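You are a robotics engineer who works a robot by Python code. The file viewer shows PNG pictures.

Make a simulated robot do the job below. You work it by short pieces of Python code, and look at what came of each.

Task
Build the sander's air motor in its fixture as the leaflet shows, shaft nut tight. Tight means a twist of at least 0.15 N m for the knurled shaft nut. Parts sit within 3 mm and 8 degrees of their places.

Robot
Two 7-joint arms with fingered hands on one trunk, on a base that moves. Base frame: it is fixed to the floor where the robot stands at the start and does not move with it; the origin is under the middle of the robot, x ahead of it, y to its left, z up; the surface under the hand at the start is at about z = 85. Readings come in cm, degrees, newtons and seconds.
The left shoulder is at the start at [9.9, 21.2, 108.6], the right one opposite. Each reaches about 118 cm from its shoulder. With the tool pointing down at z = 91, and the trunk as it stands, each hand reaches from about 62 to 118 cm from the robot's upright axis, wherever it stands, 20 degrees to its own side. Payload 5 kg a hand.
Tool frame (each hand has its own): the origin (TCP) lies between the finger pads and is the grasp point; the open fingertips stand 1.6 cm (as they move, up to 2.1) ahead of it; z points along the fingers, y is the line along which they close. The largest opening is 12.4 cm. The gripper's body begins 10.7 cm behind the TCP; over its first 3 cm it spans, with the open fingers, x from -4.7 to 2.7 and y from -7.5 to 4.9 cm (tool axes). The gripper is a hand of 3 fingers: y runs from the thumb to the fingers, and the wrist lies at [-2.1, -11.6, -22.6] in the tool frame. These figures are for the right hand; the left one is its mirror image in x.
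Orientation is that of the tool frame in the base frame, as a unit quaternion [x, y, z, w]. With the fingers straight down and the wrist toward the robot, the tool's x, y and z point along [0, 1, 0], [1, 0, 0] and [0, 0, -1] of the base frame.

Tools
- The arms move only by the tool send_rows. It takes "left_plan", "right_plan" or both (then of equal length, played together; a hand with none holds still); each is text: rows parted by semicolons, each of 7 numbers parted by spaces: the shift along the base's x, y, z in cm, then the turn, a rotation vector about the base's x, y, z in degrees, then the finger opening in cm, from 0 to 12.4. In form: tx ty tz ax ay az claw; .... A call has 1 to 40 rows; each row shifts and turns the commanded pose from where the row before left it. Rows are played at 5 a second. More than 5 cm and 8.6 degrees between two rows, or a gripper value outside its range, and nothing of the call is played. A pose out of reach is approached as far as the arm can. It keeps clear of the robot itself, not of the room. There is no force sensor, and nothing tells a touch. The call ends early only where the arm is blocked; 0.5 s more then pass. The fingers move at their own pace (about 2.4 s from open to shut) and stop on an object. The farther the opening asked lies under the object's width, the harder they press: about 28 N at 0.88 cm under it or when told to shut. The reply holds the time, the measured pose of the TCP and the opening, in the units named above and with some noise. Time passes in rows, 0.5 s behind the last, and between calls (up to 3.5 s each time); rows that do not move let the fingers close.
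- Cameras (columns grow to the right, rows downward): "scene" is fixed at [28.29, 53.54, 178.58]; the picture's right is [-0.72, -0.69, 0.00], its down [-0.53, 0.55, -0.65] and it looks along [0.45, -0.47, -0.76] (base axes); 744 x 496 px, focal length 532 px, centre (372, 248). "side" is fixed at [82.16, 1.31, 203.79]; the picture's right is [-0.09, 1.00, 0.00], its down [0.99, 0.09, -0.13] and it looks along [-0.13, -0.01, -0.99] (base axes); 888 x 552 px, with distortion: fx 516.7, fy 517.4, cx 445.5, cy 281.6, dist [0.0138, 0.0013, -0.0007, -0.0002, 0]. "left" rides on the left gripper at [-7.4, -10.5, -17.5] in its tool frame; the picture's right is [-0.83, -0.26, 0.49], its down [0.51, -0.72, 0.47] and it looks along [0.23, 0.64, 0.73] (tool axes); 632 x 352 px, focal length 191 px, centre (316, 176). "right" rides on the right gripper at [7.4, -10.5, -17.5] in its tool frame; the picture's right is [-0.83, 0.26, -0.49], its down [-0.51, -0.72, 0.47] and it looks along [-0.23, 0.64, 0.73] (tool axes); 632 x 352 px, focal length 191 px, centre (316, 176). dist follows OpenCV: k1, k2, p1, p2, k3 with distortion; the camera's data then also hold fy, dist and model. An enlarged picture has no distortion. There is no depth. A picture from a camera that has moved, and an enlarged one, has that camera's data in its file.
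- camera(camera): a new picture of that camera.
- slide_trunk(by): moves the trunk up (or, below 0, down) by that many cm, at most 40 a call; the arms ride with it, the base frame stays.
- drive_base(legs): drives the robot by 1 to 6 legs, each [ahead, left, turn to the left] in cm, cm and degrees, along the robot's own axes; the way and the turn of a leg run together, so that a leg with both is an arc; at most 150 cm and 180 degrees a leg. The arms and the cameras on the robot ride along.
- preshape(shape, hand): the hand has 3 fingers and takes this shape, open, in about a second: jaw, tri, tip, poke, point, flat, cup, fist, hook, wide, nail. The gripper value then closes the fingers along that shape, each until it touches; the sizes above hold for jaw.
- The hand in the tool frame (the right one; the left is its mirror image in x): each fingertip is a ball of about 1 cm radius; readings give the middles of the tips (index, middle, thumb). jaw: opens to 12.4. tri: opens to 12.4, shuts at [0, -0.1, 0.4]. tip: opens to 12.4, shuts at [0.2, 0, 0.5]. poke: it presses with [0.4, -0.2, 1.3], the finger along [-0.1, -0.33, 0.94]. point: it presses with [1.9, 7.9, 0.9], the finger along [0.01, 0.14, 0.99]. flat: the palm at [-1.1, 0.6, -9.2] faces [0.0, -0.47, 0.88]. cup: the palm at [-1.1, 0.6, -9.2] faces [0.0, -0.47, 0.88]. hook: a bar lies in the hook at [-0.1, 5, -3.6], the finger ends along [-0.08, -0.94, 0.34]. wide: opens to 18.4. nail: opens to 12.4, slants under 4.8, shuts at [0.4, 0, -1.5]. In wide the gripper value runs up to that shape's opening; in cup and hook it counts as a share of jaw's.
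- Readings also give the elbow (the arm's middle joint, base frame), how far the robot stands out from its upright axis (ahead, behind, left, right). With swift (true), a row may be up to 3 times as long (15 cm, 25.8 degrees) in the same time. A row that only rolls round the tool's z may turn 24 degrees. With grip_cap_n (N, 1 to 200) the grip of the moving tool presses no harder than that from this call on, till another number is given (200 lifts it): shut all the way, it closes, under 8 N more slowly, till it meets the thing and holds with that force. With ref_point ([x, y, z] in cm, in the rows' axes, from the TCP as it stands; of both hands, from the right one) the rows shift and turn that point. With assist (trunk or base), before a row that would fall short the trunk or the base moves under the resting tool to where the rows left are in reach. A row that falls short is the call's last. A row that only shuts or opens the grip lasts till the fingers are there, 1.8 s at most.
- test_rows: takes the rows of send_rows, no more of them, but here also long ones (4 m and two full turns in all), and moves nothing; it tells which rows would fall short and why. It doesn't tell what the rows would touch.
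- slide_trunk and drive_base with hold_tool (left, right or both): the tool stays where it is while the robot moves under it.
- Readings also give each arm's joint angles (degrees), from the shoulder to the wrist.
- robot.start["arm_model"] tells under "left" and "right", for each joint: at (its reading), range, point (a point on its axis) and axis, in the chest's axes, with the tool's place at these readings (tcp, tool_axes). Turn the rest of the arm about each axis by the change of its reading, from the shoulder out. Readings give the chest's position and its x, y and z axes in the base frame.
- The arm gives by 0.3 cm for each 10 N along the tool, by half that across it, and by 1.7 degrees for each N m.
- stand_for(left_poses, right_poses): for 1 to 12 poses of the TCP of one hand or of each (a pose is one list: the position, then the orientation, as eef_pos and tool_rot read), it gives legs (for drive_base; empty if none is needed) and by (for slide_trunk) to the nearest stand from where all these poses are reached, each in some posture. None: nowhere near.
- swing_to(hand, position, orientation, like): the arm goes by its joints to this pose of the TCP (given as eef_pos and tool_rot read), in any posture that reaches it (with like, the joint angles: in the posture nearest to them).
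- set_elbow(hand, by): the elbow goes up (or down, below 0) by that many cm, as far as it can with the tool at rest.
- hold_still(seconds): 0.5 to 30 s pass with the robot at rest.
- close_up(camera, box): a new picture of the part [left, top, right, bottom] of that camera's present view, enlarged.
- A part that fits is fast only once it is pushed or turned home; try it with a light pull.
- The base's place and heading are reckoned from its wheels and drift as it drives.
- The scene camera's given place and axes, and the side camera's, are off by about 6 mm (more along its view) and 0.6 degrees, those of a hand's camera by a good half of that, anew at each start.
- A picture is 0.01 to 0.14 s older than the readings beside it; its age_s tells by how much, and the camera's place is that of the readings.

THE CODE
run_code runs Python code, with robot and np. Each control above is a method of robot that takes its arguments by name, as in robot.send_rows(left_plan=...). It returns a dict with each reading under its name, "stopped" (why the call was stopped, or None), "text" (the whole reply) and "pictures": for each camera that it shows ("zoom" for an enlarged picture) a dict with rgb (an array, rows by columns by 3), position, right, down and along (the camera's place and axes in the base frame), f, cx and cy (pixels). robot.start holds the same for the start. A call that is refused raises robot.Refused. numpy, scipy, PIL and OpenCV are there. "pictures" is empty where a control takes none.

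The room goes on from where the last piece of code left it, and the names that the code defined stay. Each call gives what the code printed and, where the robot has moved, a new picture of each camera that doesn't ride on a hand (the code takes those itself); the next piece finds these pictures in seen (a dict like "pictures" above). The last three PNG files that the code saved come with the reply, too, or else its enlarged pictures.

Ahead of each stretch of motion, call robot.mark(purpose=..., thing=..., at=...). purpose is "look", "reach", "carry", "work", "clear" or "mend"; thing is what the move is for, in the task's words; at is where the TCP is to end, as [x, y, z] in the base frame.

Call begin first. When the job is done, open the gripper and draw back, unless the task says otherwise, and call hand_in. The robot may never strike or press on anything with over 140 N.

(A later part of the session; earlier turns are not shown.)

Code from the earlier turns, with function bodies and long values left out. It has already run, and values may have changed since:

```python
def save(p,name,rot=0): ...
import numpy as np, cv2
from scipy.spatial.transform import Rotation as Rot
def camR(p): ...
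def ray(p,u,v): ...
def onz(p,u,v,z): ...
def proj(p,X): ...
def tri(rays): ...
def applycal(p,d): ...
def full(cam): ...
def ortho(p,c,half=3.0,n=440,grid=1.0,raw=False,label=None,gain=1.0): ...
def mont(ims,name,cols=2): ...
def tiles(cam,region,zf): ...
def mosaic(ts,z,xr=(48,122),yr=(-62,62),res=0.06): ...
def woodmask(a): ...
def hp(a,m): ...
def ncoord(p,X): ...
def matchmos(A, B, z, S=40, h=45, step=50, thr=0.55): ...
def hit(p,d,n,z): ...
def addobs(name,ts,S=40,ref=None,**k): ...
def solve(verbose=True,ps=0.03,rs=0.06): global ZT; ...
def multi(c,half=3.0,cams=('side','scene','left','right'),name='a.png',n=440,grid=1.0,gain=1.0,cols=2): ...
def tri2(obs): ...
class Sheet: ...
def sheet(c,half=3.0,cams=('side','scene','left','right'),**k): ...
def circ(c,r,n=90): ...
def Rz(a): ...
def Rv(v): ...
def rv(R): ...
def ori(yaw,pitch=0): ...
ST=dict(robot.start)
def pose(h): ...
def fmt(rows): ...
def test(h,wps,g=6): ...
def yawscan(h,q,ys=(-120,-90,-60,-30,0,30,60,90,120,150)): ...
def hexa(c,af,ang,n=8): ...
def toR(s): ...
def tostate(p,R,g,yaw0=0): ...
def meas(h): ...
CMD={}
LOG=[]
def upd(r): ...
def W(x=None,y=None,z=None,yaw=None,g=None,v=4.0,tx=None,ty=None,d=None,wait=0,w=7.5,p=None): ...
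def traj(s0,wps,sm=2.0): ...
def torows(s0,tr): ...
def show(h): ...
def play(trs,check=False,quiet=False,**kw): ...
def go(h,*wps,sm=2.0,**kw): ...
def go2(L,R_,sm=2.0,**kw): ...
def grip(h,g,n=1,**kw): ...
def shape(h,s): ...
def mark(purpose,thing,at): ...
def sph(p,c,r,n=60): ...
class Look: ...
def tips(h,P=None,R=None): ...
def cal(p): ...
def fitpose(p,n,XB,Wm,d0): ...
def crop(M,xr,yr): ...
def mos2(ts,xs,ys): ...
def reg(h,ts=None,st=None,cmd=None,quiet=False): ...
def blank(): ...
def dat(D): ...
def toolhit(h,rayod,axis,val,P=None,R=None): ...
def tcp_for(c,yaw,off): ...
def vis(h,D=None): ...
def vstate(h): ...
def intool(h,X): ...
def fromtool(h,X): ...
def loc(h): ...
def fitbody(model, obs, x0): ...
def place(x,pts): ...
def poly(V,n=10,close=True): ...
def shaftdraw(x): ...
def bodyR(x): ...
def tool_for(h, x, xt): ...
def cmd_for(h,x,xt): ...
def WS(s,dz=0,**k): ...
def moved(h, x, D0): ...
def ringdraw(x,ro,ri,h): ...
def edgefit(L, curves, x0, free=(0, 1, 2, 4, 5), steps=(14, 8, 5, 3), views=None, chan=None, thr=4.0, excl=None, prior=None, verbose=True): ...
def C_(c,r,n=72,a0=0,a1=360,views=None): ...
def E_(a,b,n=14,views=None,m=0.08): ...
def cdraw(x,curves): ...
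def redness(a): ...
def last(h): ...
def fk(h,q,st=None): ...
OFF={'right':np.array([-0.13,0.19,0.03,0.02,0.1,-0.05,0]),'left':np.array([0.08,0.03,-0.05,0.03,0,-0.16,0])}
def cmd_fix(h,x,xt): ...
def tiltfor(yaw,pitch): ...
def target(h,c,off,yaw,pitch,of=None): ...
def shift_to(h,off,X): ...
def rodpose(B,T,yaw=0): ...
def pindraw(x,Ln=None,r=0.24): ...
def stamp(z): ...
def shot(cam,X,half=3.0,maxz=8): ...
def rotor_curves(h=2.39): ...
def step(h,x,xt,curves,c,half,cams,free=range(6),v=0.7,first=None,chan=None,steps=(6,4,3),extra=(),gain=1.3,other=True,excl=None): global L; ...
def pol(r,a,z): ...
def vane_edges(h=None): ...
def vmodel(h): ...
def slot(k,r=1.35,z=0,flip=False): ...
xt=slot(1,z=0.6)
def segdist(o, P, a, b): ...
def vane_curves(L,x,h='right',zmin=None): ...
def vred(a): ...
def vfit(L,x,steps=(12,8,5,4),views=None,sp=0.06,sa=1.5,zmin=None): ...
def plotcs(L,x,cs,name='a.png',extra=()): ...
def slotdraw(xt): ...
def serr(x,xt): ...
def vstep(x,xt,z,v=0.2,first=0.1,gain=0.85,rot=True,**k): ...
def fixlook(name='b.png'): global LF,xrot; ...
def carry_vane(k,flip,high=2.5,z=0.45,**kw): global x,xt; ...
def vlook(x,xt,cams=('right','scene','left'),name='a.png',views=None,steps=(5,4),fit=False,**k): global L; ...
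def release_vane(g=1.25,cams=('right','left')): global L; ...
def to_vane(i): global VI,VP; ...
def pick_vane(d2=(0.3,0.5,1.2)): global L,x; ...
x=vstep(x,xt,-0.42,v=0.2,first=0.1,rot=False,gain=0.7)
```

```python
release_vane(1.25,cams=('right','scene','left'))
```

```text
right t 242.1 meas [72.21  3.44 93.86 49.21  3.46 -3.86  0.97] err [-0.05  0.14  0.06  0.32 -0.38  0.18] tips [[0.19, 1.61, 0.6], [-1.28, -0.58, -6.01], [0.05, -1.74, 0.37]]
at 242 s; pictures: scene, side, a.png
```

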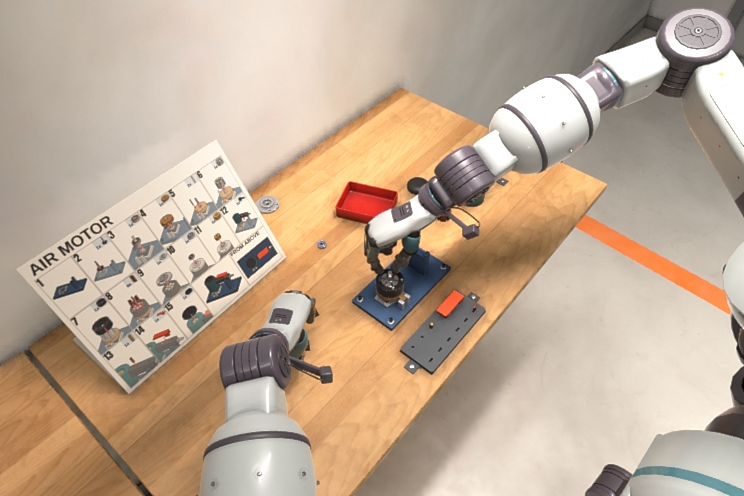

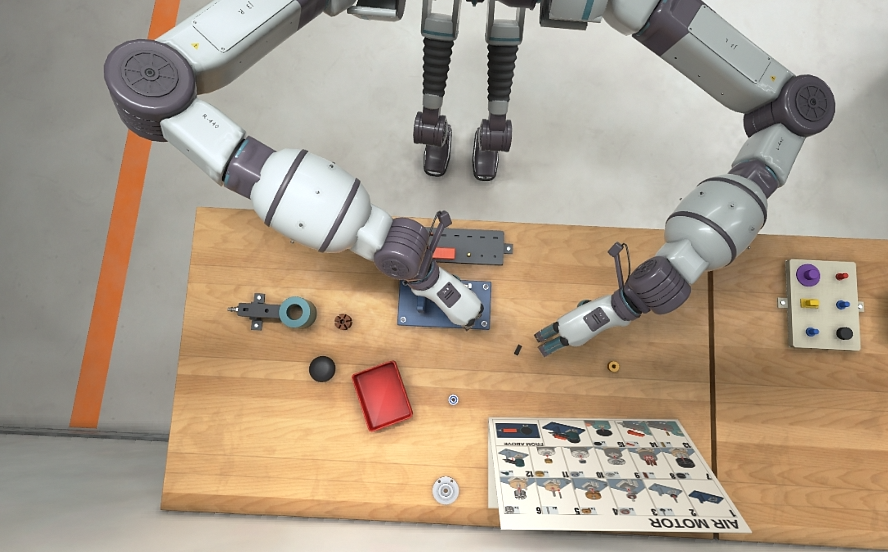

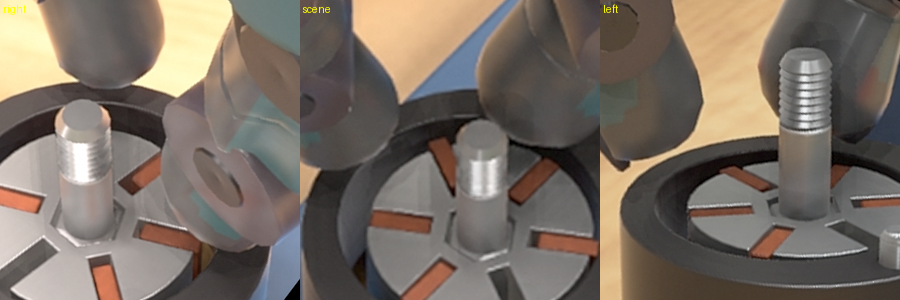

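```python
to_vane(5);fixlook()
L=Look(VP,2.0,cams=('right','scene','left'),n=360,cols=3,gain=1.4,draw=[[VP]])
```

```text
right n 95 vis [55.15 -5.05 87.92 -7.11 -0.46 -4.02] vis-cmd [-0.14  0.18 -0.06  0.44  0.11 -0.26] vis-read [-0.07  0.15  0.06  0.04  0.03 -0.07]
shift [0.    0.081 0.022] [48.24, -45.97, 127.03]
fit [70.769  4.341 89.047 31.874 -0.495 -0.379] inliers {0: '120/126', 1: '110/110', 2: '94/97'}
at 246 s; pictures: scene, side, b.png, a.png
```

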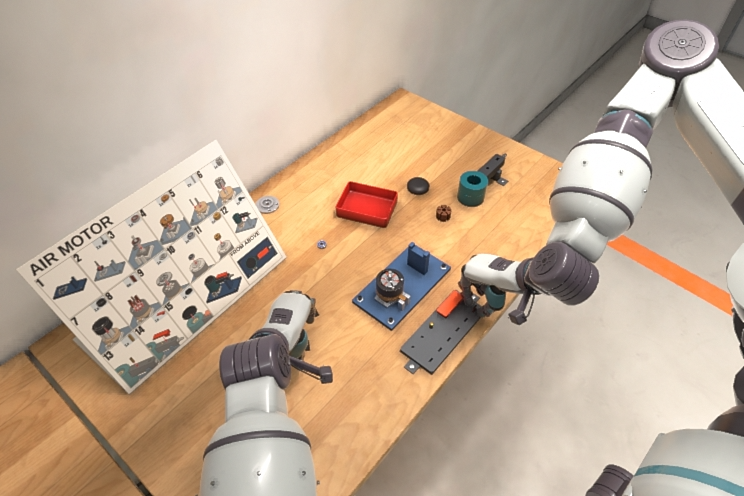

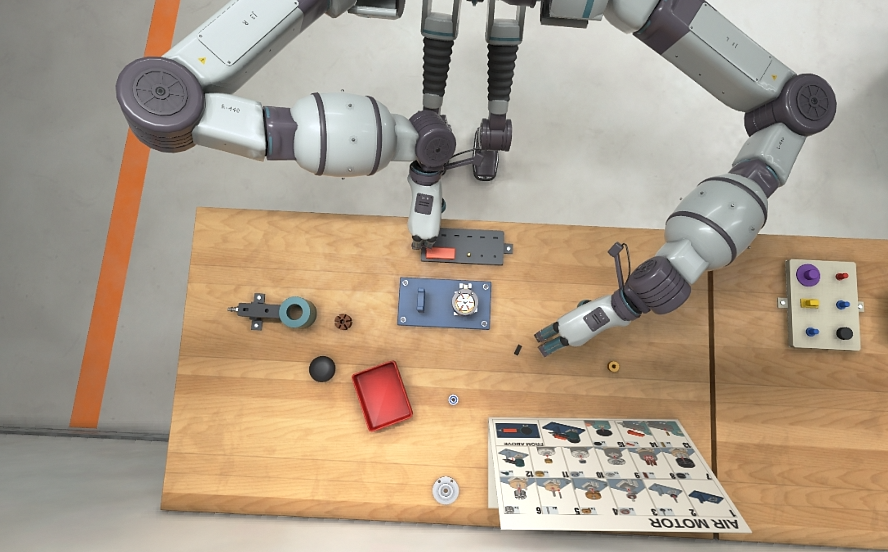

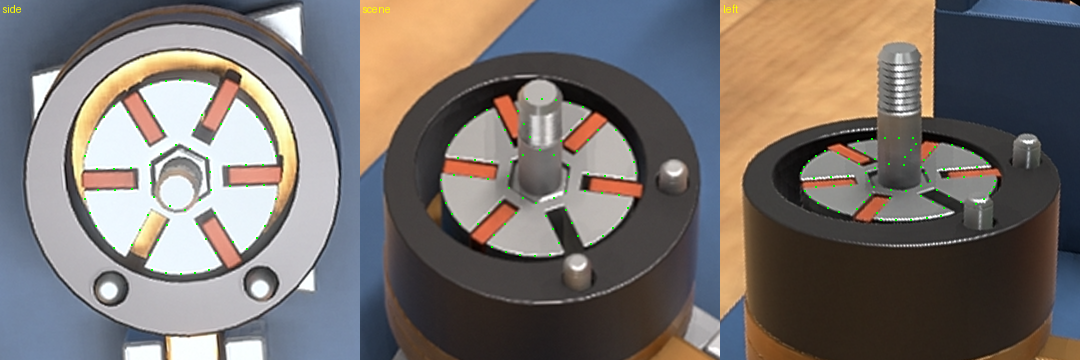

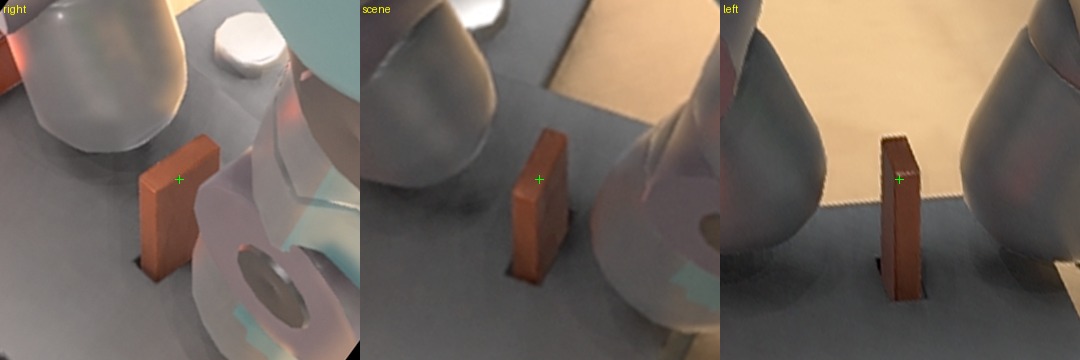

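```python
pick_vane((0.3,0.8,1.2))
```

```text
right n 97 vis [55.14 -4.92 88.1  -7.11 -0.45 -4.04] vis-cmd [-0.15  0.23  0.1   0.44  0.12 -0.27] vis-read [ 0.05  0.08 -0.11  0.03  0.04 -0.09]
top in tool [-0.006  0.167  0.867] [[0.38, 0.93, 0.44], [-1.22, -0.25, -7.12], [0.04, -0.97, 0.29]]
right n 115 vis [55.52 -4.02 90.62 -7.14 -0.46 -4.04] vis-cmd [-0.06  0.33  0.22  0.41  0.11 -0.28] vis-read [-0.1   0.05  0.01  0.    0.03 -0.09]
fit [55.464 -4.052 87.483 94.09   0.546  9.08 ] inliers {0: '12/12', 1: '19/20', 2: '46/49'}
[[-0.038 -0.28   3.124]
 [-0.013  0.248  0.865]] 101.23165296308423
at 250 s; pictures: scene, side, a.png
```

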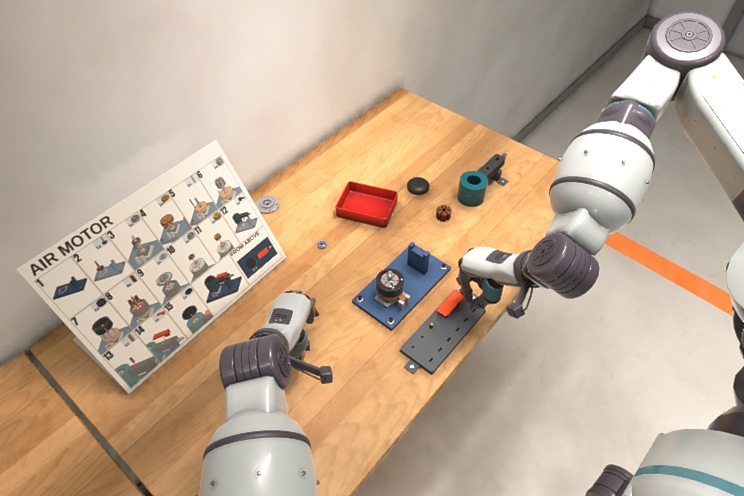

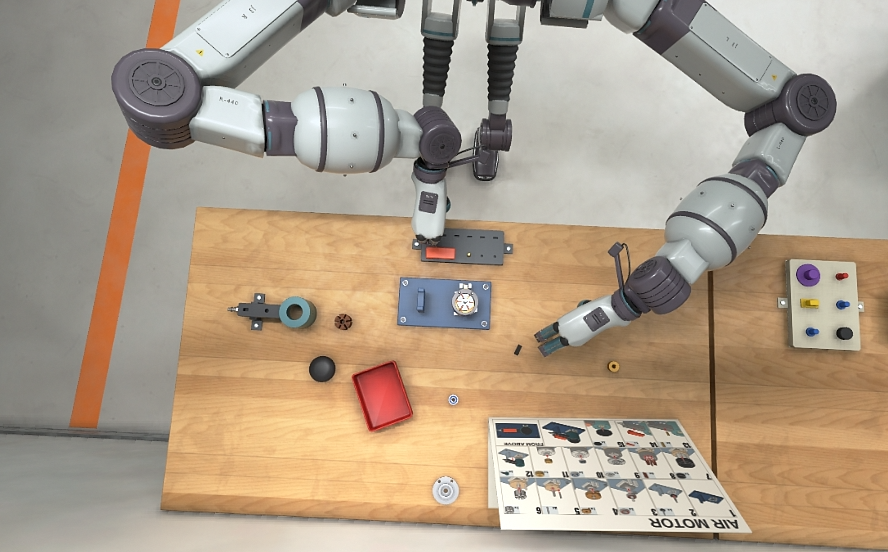

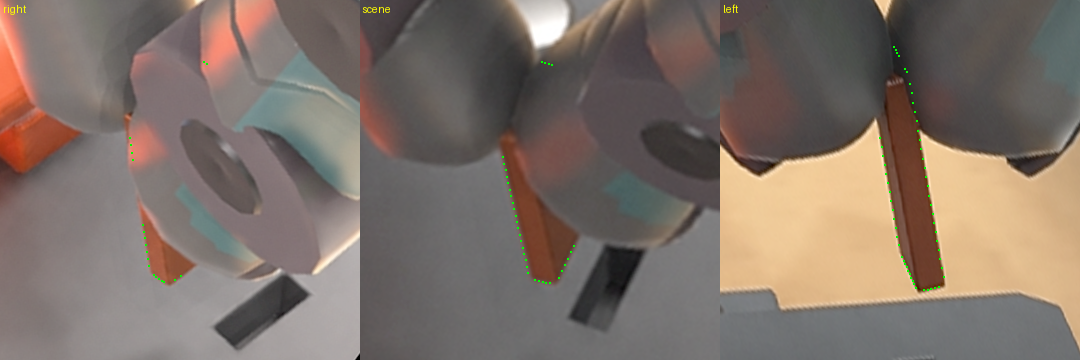

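```python
for r in LOG[-26:]:
    f=np.array(r['right_fingertips']);print(r['t'],r['right_gripper_width'],f[0],f[2],np.linalg.norm(f[0]-f[2]).round(2))
L=Look(place(x,[0,0,1.6])[0],1.6,cams=('left','scene'),n=600,cols=2,gain=1.8,name=None)
x2,cs=vfit(L,x,steps=(8,5,4),sp=0.1,sa=3);plotcs(L,x2,cs)
```

```text
201.5 0.64 [0.28 1.33 0.59] [ 0.03 -1.68  0.38] 3.03
202.8 0.4 [0.46 0.76 0.42] [ 0.04 -1.46  0.43] 2.26
204.8 0.53 [0.46 0.76 0.42] [-0.03 -1.2   0.33] 2.02
207.9 0.39 [0.46 0.76 0.42] [-0.03 -1.2   0.33] 2.02
209.2 0.39 [0.46 0.76 0.42] [-0.03 -1.2   0.33] 2.02
210.5 0.39 [0.46 0.76 0.42] [-0.03 -1.2   0.33] 2.02
212.3 1.35 [0.29 1.64 0.47] [ 0.04 -1.65  0.21] 3.31
215.9 1.6 [0.27 1.73 0.54] [-0.03 -1.76  0.32] 3.51
217.2 0.94 [0.23 1.28 0.49] [ 0.03 -1.51  0.26] 2.81
218.9 0.17 [0.42 0.86 0.47] [ 0.05 -0.83  0.38] 1.73
220.7 0.17 [0.42 0.86 0.47] [ 0.05 -0.83  0.38] 1.73
223.7 0.2 [0.42 0.86 0.47] [ 0.12 -0.94  0.3 ] 1.83
225.2 0.2 [0.42 0.86 0.47] [ 0.12 -0.94  0.3 ] 1.83
227.3 1.43 [0.27 1.46 0.5 ] [ 0.09 -1.58  0.29] 3.05
230.8 1.75 [0.25 1.8  0.54] [ 0.04 -1.85  0.29] 3.66
231.7 1.09 [0.33 1.52 0.56] [ 0.   -1.53  0.27] 3.08
233.3 0.08 [0.26 0.76 0.5 ] [ 0.01 -1.    0.33] 1.79
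235.1 0.12 [0.26 0.76 0.5 ] [ 0.01 -1.    0.33] 1.79
238.1 0.1 [0.26 0.76 0.5 ] [ 0.01 -1.    0.33] 1.79
239.0 0.1 [0.26 0.76 0.5 ] [ 0.01 -1.    0.33] 1.79
240.2 0.1 [0.26 0.76 0.5 ] [ 0.01 -1.    0.33] 1.79
242.1 0.97 [0.19 1.61 0.6 ] [ 0.05 -1.74  0.37] 3.36
245.8 1.13 [0.2  1.69 0.59] [ 0.   -1.84  0.35] 3.54
246.7 1.03 [0.27 0.97 0.41] [-0.01 -1.11  0.13] 2.12
247.8 0.43 [0.38 0.93 0.44] [ 0.04 -0.97  0.29] 1.94
249.5 0.45 [0.38 0.93 0.44] [ 0.04 -0.97  0.29] 1.94
fit [55.468 -4.058 87.495 93.81   1.089  8.895] inliers {0: '39/39', 1: '9/9'}
at 250 s; pictures: a.png
```

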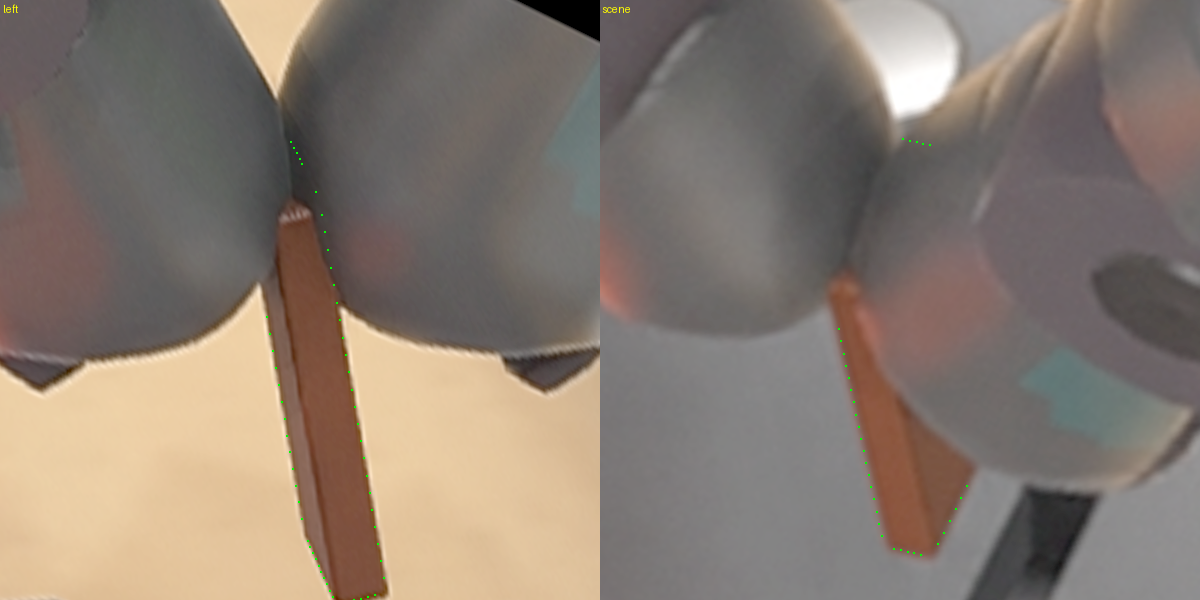

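```python
x=(x+x2)/2
OFF['right']=np.array([-0.3,0.17,0.08,0.1,0.3,-0.05,0])
carry_vane(2,False,z=0.5,cams=('right','scene','left'),fit=True,sp=0.05,sa=1.0)
```

```text
cmd [69.57   4.504 94.956 50.675 10.06  -7.954  0.   ]
right n 121 vis [69.37  4.51 95.03 50.79 10.21 -7.82] vis-cmd [-0.2   0.01  0.07  0.11  0.15  0.13] vis-read [-0.19 -0.03 -0.03 -0.05  0.09  0.05]
pred [-0.159  0.108  0.491  0.018 -0.151  0.182] [45.42, -48.77, 128.84] [145.1, 38.3, -118.3, 118.0, -119.2, 27.9, -129.2]
fit [ 69.647   4.802  91.921 154.653  -2.956  -0.727] inliers {0: '8/8', 1: '15/15', 2: '13/15'}
err radial,across,z,yaw,tx,ty [-0.166  0.133  0.484  2.779 -2.956 -0.727] height 0.484
at 253 s; pictures: scene, side, a.png
```

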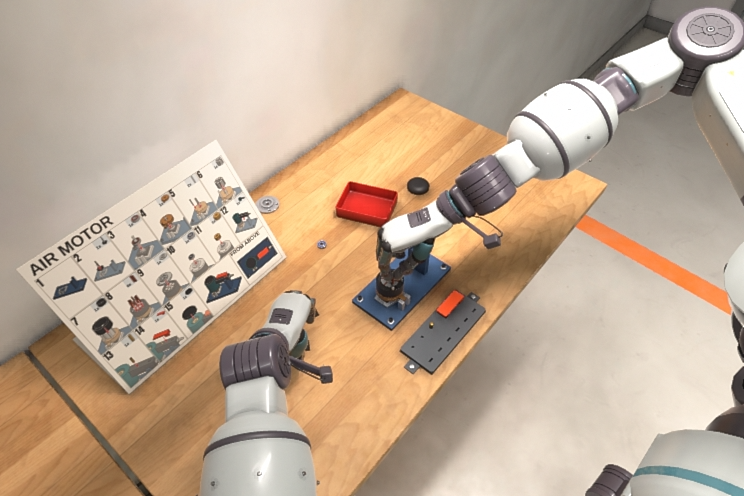

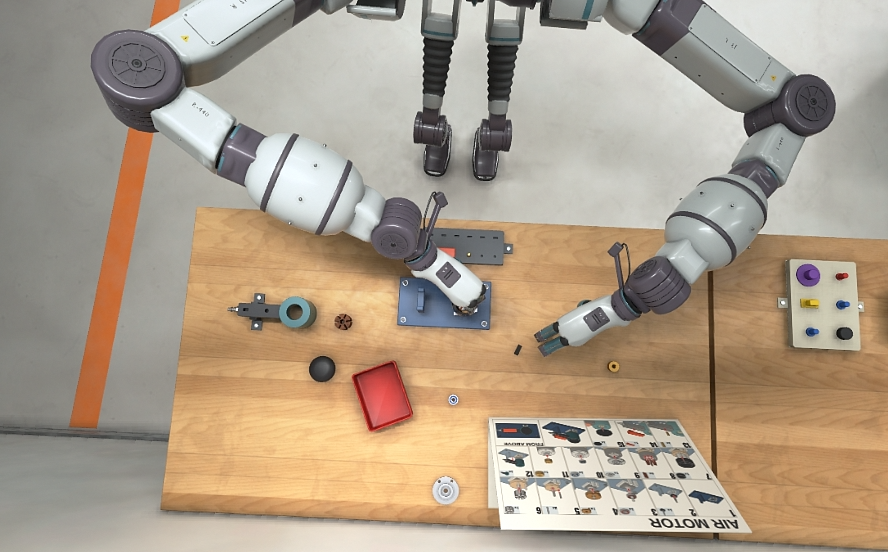

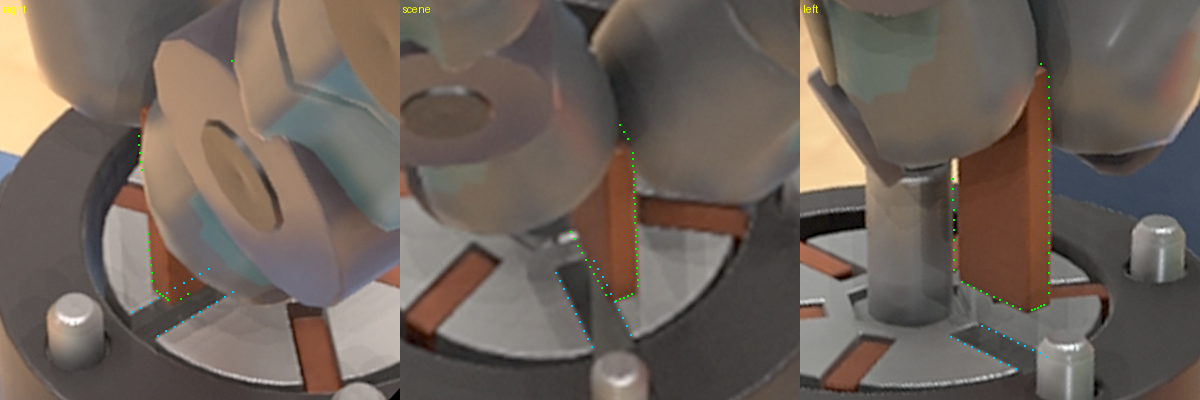

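```python
xp=xt.copy();xp[:3]+=Rz(xt[3])@np.array([-0.159,0.108,0.491]);xp[3:]+=[0.018,-0.151,0.182]
L=Look(place(x,[0,0,0.7])[0],1.3,cams=('right','scene','left'),n=520,cols=3,gain=1.7,name=None)
plotcs(L,xp,vane_curves(L,xp),'b.png')
x3,cs=vfit(L,x,steps=(6,5,4),sp=0.08,sa=2.);plotcs(L,x3,cs,'a.png',extra=slotdraw(xt));print(serr(x3,xt))
```

```text
fit [ 69.646   4.793  91.92  154.075  -3.466  -0.75 ] inliers {0: '5/5', 1: '13/13', 2: '20/20'}
[-0.17   0.142  0.484  2.201 -3.466 -0.75 ]
at 253 s; pictures: b.png, a.png
```

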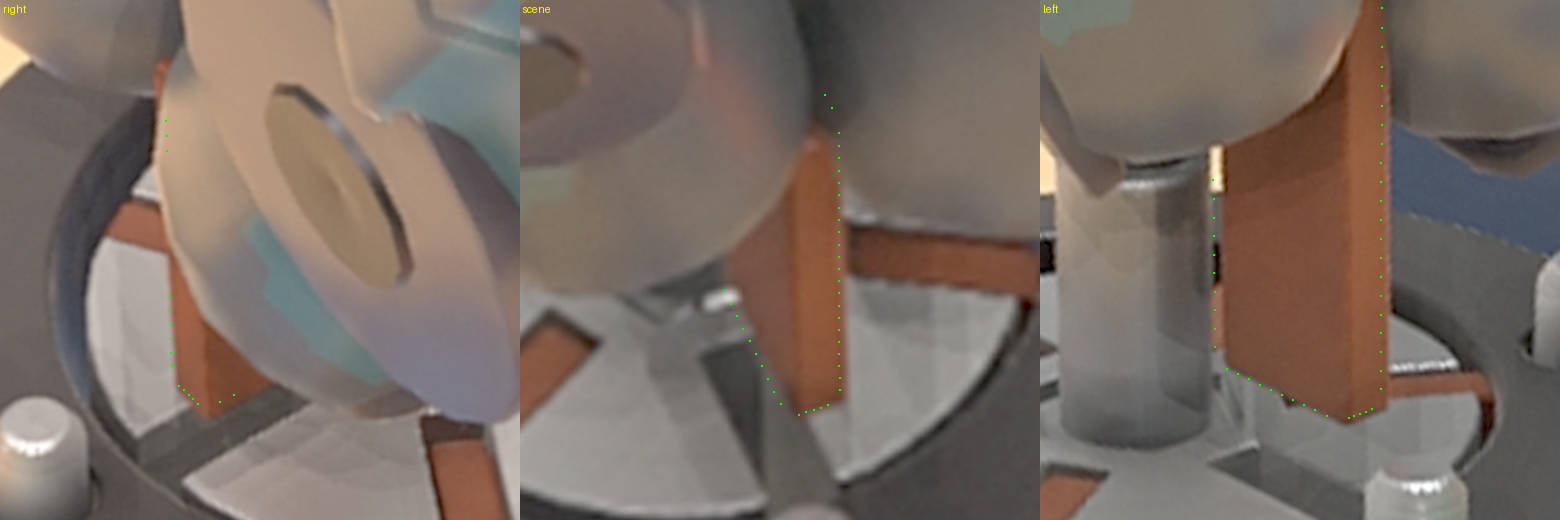

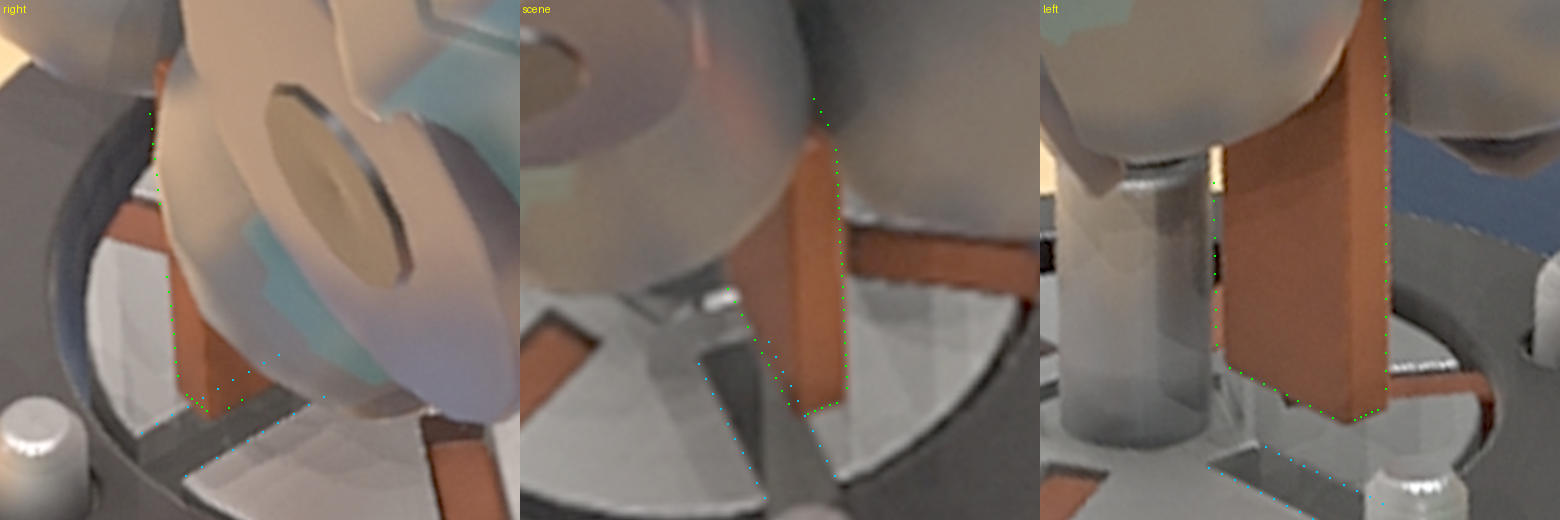

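```python
x=xt.copy();x[:3]+=Rz(xt[3])@np.array([-0.13,0.145,0.484]);x[3:]+=[1.0,-2.2,-0.8]
x=vstep(x,xt,0.2,gain=0.95)
```

```text
right n 123 vis [69.37  4.7  94.74 49.77 12.6  -7.36] vis-cmd [-0.19  0.13  0.07  0.31  0.48  0.04] vis-read [-0.11 -0.15  0.04 -0.04  0.13  0.02]
pred [ 0.04  -0.123  0.204  0.206  0.306 -0.138]
err radial,across,z,yaw,tx,ty [ 0.04  -0.123  0.204  0.206  0.306 -0.138] height 0.204
at 254 s; pictures: scene, side, a.png
```

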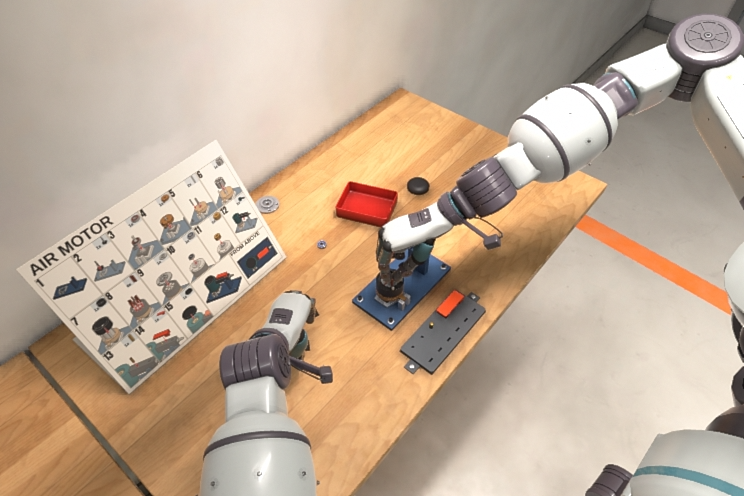

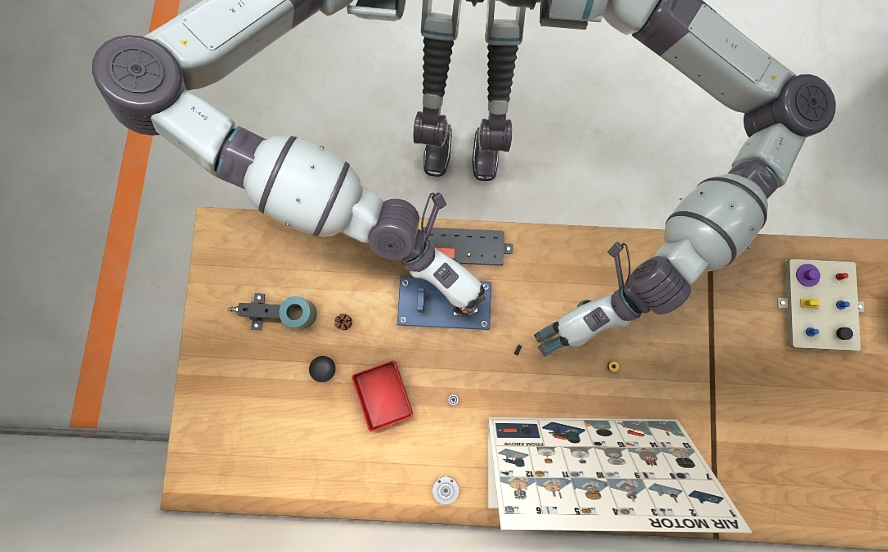

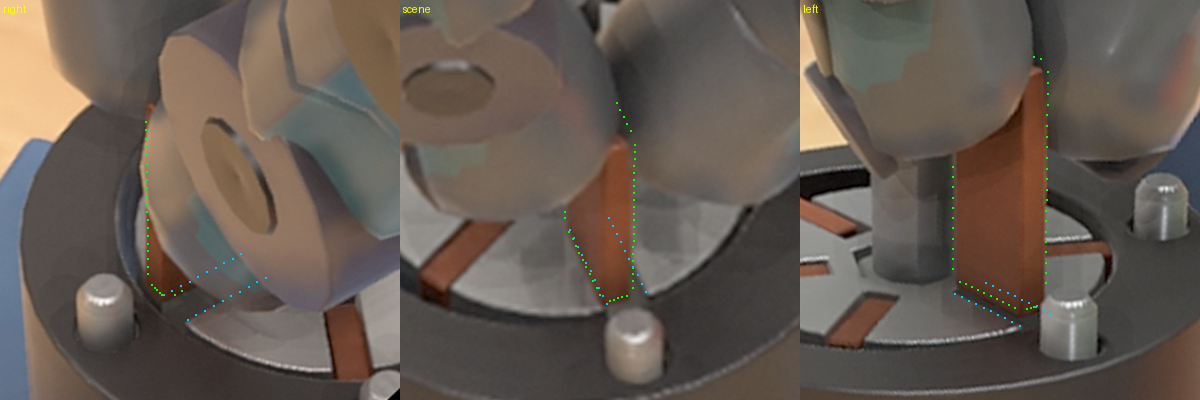

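```python
x[2]-=0.03
x=vstep(x,xt,0.11,gain=0.8,rot=False,first=0.03)
L=Look(place(x,[0,0,0.3])[0],1.1,cams=('right','scene','left'),n=500,cols=3,gain=1.8,name=None)
plotcs(L,x,vane_curves(L,x),'a.png',extra=slotdraw(xt))
```

```text
right n 119 vis [69.33  4.5  94.58 49.76 12.6  -7.36] vis-cmd [-0.21  0.03 -0.02  0.31  0.49  0.04] vis-read [-0.1  -0.15 -0.01 -0.04  0.14  0.01]
pred [-0.019  0.072  0.019  0.204  0.312 -0.141]
err radial,across,z,yaw,tx,ty [-0.019  0.072  0.019  0.204  0.312 -0.141] height 0.019
at 255 s; pictures: scene, side, a.png
```

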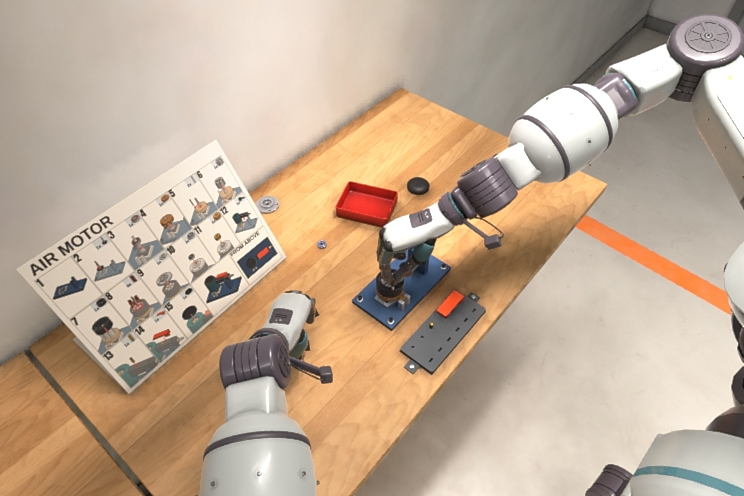

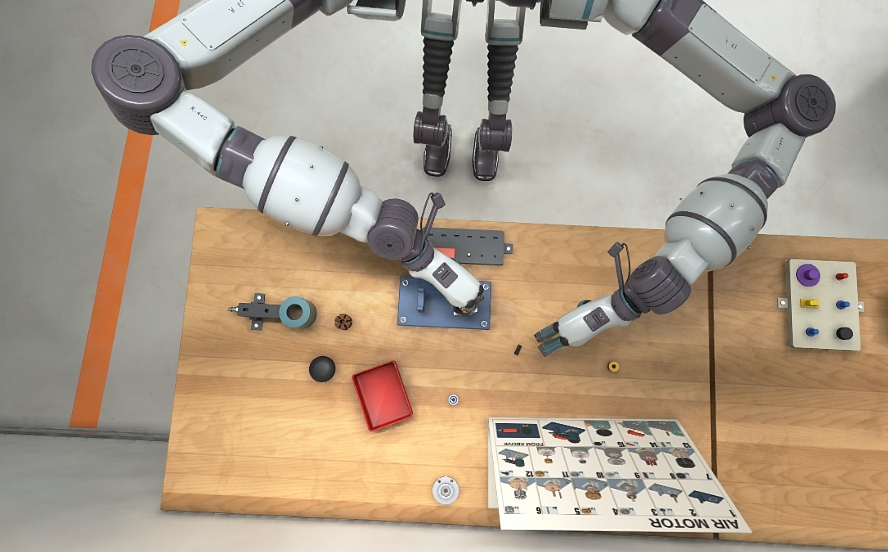

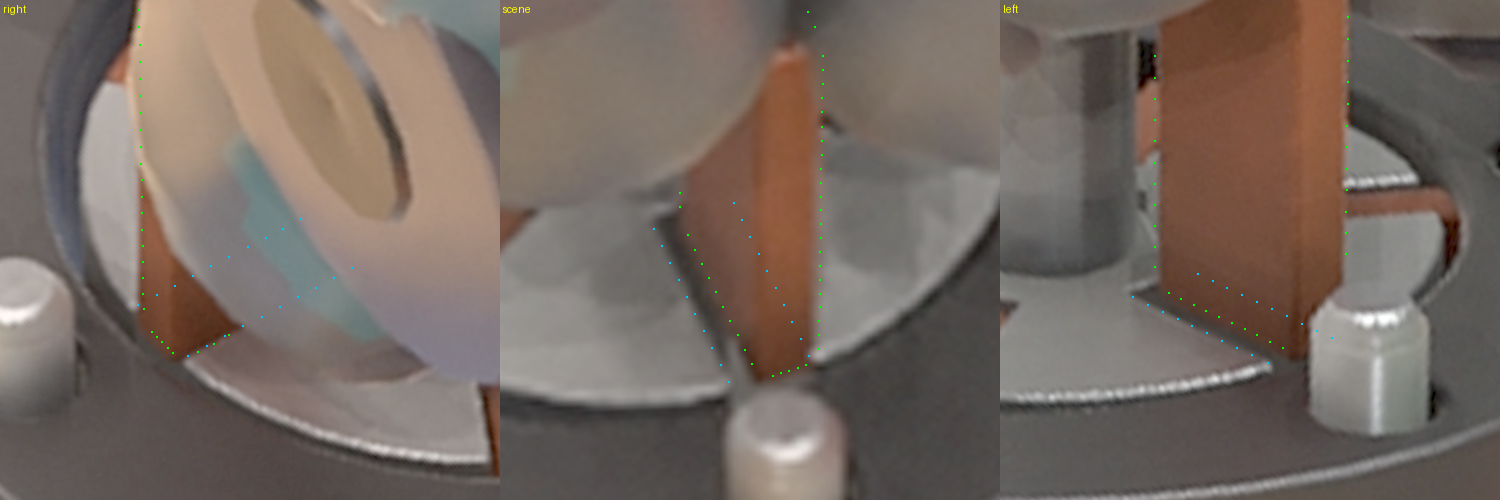

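```python
xb=x.copy();D0=last('right')
go('right',W(d=[0.02,0.04,0.0],v=0.1),W(d=[0,0,-0.25],v=0.1),sm=1,quiet=True)
loc('right');reg('left',quiet=True);x=moved('right',xb,D0);print(serr(x,xt))
L=Look(place(x,[0,0,0.8])[0],1.5,cams=('right','scene','left'),n=500,cols=3,gain=1.8,name=None)
plotcs(L,x,vane_curves(L,x),'a.png',extra=slotdraw(xt))
```

```text
right n 121 vis [69.3   4.54 94.32 49.79 12.58 -7.38] vis-cmd [-0.26  0.03 -0.03  0.34  0.47  0.02] vis-read [-0.14 -0.06 -0.06 -0.02  0.12 -0.  ]
[ 0.027  0.05  -0.24   0.227  0.289 -0.16 ]
at 256 s; pictures: scene, side, a.png
```

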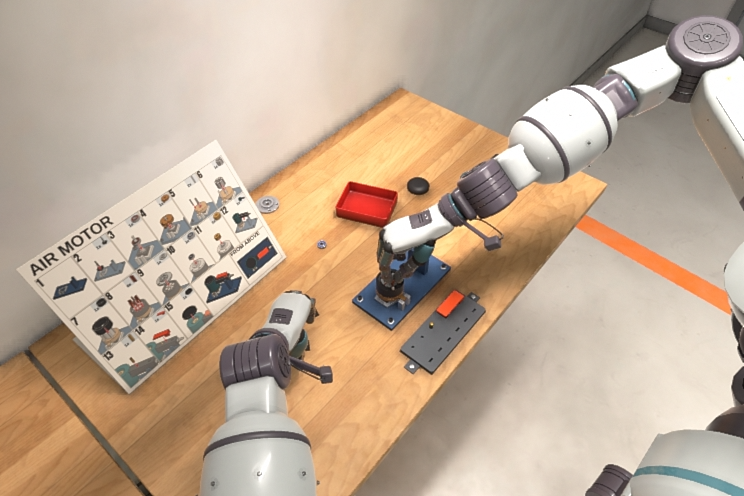

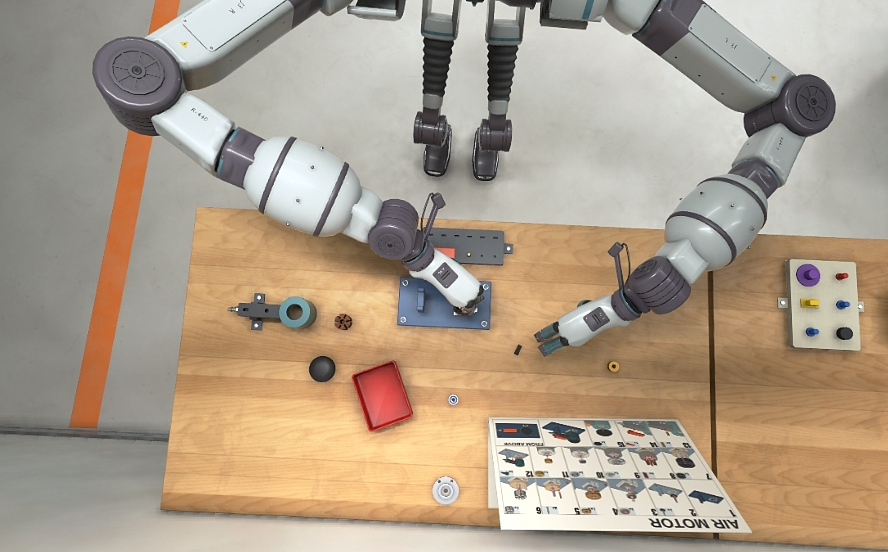

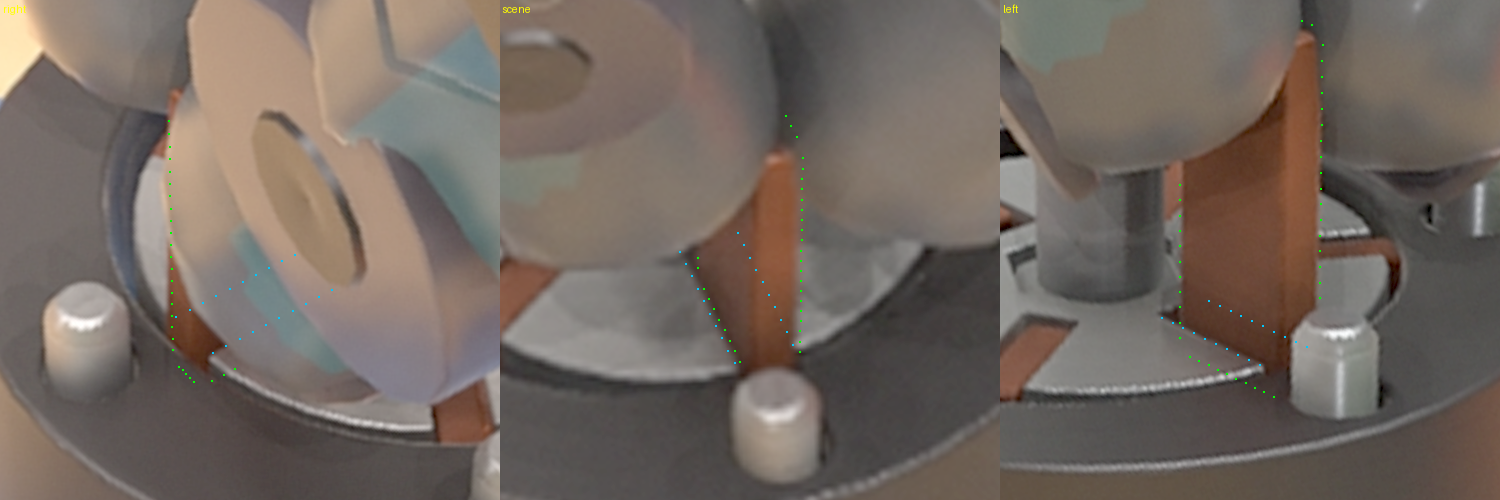

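```python
go('right',W(d=[0.02,0.0,-0.16],v=0.1),sm=1,quiet=True)
mark('clear','vane',CMD['right'][:3]+[0,0,3])
s=CMD['right'].copy();s[6]=1.25;tr=[s.copy(),s.copy(),s.copy(),s.copy()];tr[1][2]+=0.07;tr[2][2]+=0.15;tr[3][2]+=0.15
play({'right':np.array(tr)},grip_cap_n=200)
loc('right');reg('left',quiet=True)
L=Look(xt[:3]+[0,0,0.5],2.4,cams=('right','scene','left'),n=400,cols=3,gain=1.4)
```

```text
right t 258.8 meas [69.66  4.66 94.33 49.81 12.47 -7.37  1.25] err [ 0.08  0.15 -0.01  0.35  0.35  0.02] tips [[0.27, 1.59, 0.54], [-1.35, -0.42, -5.74], [-0.03, -1.71, 0.29]]
right n 110 vis [69.45  4.52 94.34 49.76 12.6  -7.36] vis-cmd [-0.14  0.01  0.01  0.31  0.48  0.04] vis-read [-0.21 -0.14  0.01 -0.04  0.13  0.02]
at 259 s; pictures: scene, side, a.png
```

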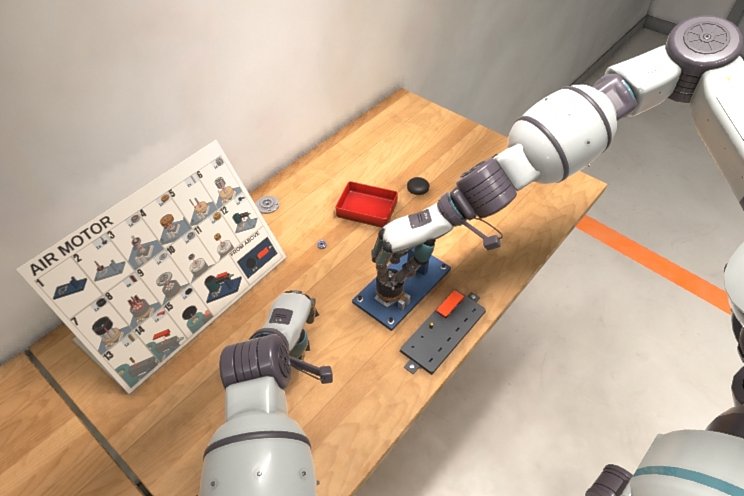

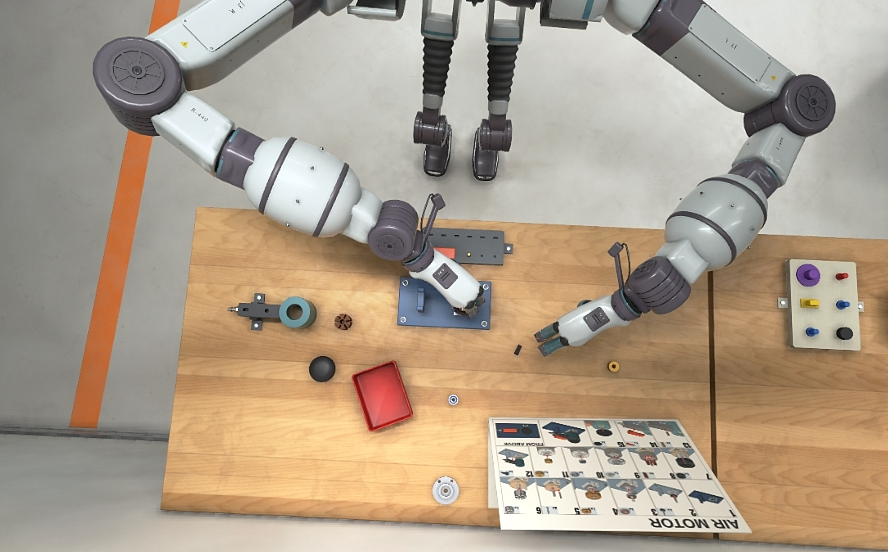

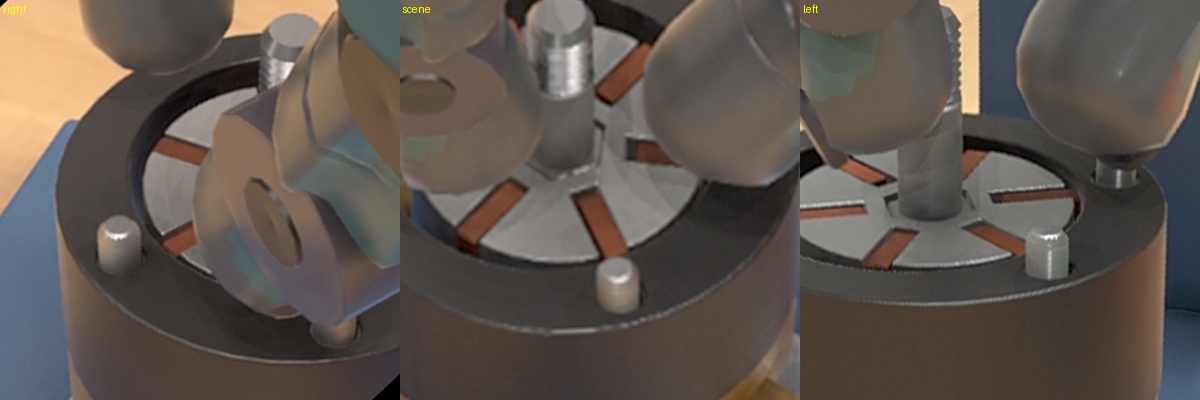

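```python
print({k:ST[k] for k in ST if 'elbow' in k or 'chest' in k or 'joint' in k or 'stands' in k or 'trunk' in k})
def P7(p,yaw,pitch=0): return list(map(float,p))+list(map(float,Rot.from_matrix(ori(yaw,pitch)).as_quat()))
for yaw in (0,15,30):
    r=robot.stand_for(right_poses=[P7([111.8,4.0,85.8],yaw),P7([111.8,4.0,92],yaw),P7([70.7,4.3,96],yaw-4),P7([92.3,3.9,84.5],yaw)])
    print(yaw,r['text'][:400])
    print(test('right',[([75,4,98],ori(yaw)),([100,4,95],ori(yaw)),([111.8,4,92],ori(yaw)),([111.8,4,85.8],ori(yaw))])['text'][:600])
fs={c:stamp(dict(seen[c],cam=c)) for c in('scene','side')}
for a,b in(((286,256),(490,419)),((217,141),(501,529)),((128,390),(676,419)),((18,268),(750,531))):
    print(tri([ray(cal(fs['scene']),*a),ray(cal(fs['side']),*b)]))
```

```text
{'left_joint angles': [94.3, 66.1, -62.9, 107.6, 92.6, -44.4, -16.5], 'left_elbow': [28.86, 63.54, 106.52], 'right_joint angles': [142.5, 39.7, -116.9, 118.1, -121.8, 27.0, -127.1], 'right_elbow': [45.65, -49.4, 127.41], 'trunk travel left (down, up)': [-35.2, 21.1], 'stands out': [81.2, 28.5, 72.6, 58.2], 'chest position': [6.96, -0.04, 116.69], 'chest axes': [[0.8423, 0.0, -0.539], [0.0, 1.0, 0.0], [0.539, 0.0, 0.8423]], "right joints allow a turn about the tool's z of": [330.0, -10.0], "left joints allow a turn about the tool's z of": [170.0, -170.0]}
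0 legs: [[22.5, 0.0, 0.0]]
by: 0.0
right hand would fall short: row 3, 4 (row 3: the arm is stretched; short by 2.2 cm and 0.0 degrees; the last pose is in reach with the trunk moved by -15.0 cm; with assist the robot looks for a place from which the rows are in reach)
right fingertips at the last pose, as now bent (base frame): [[113.3, 4.2, 85.3], [111.3, 2.7, 91.6], [110.0, 4.0, 85.6]]
15 legs: [[22.5, 0.0, 0.0]]
by: 0.0
right hand would fall short: row 3, 4 (row 3: joint 7 at its end (1 is at the shoulder); short by 2.5 cm and 0.0 degrees; the last pose is in reach with the trunk moved by -15.0 cm; with assist the robot looks for a place from which the rows are in reach)
right fingertips at the last pose, as now bent (base frame): [[113.2, 4.6, 85.3], [111.6, 2.7, 91.6], [110.0, 3.6, 85.6]]
30 legs: [[22.5, 0.0, 0.0]]
by: 0.0
right hand would fall short: row 3, 4 (row 3: joint 7 at its end (1 is at the shoulder); short by 8.8 cm and 0.0 degrees; the last pose is in reach with the trunk moved by -20.0 cm; with assist the robot looks for a place from which the rows are in reach)
right fingertips at the last pose, as now bent (base frame): [[113.0, 5.0, 85.3], [112.0, 2.7, 91.6], [110.2, 3.2, 85.6]]
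(array([95.52 , 12.3  , 85.536]), [0.23496959208207904, 0.23496959208205992])
(array([110.598,  13.389, 110.72 ]), [0.19339720975777847, 0.19339720975778507])
(array([91.657, 53.649, 86.015]), [0.21854302357992225, 0.2185430235798984])
(array([106.564,  55.183, 111.416]), [0.14867377281949457, 0.14867377281948757])
at 259 s; pictures: scene, side
```

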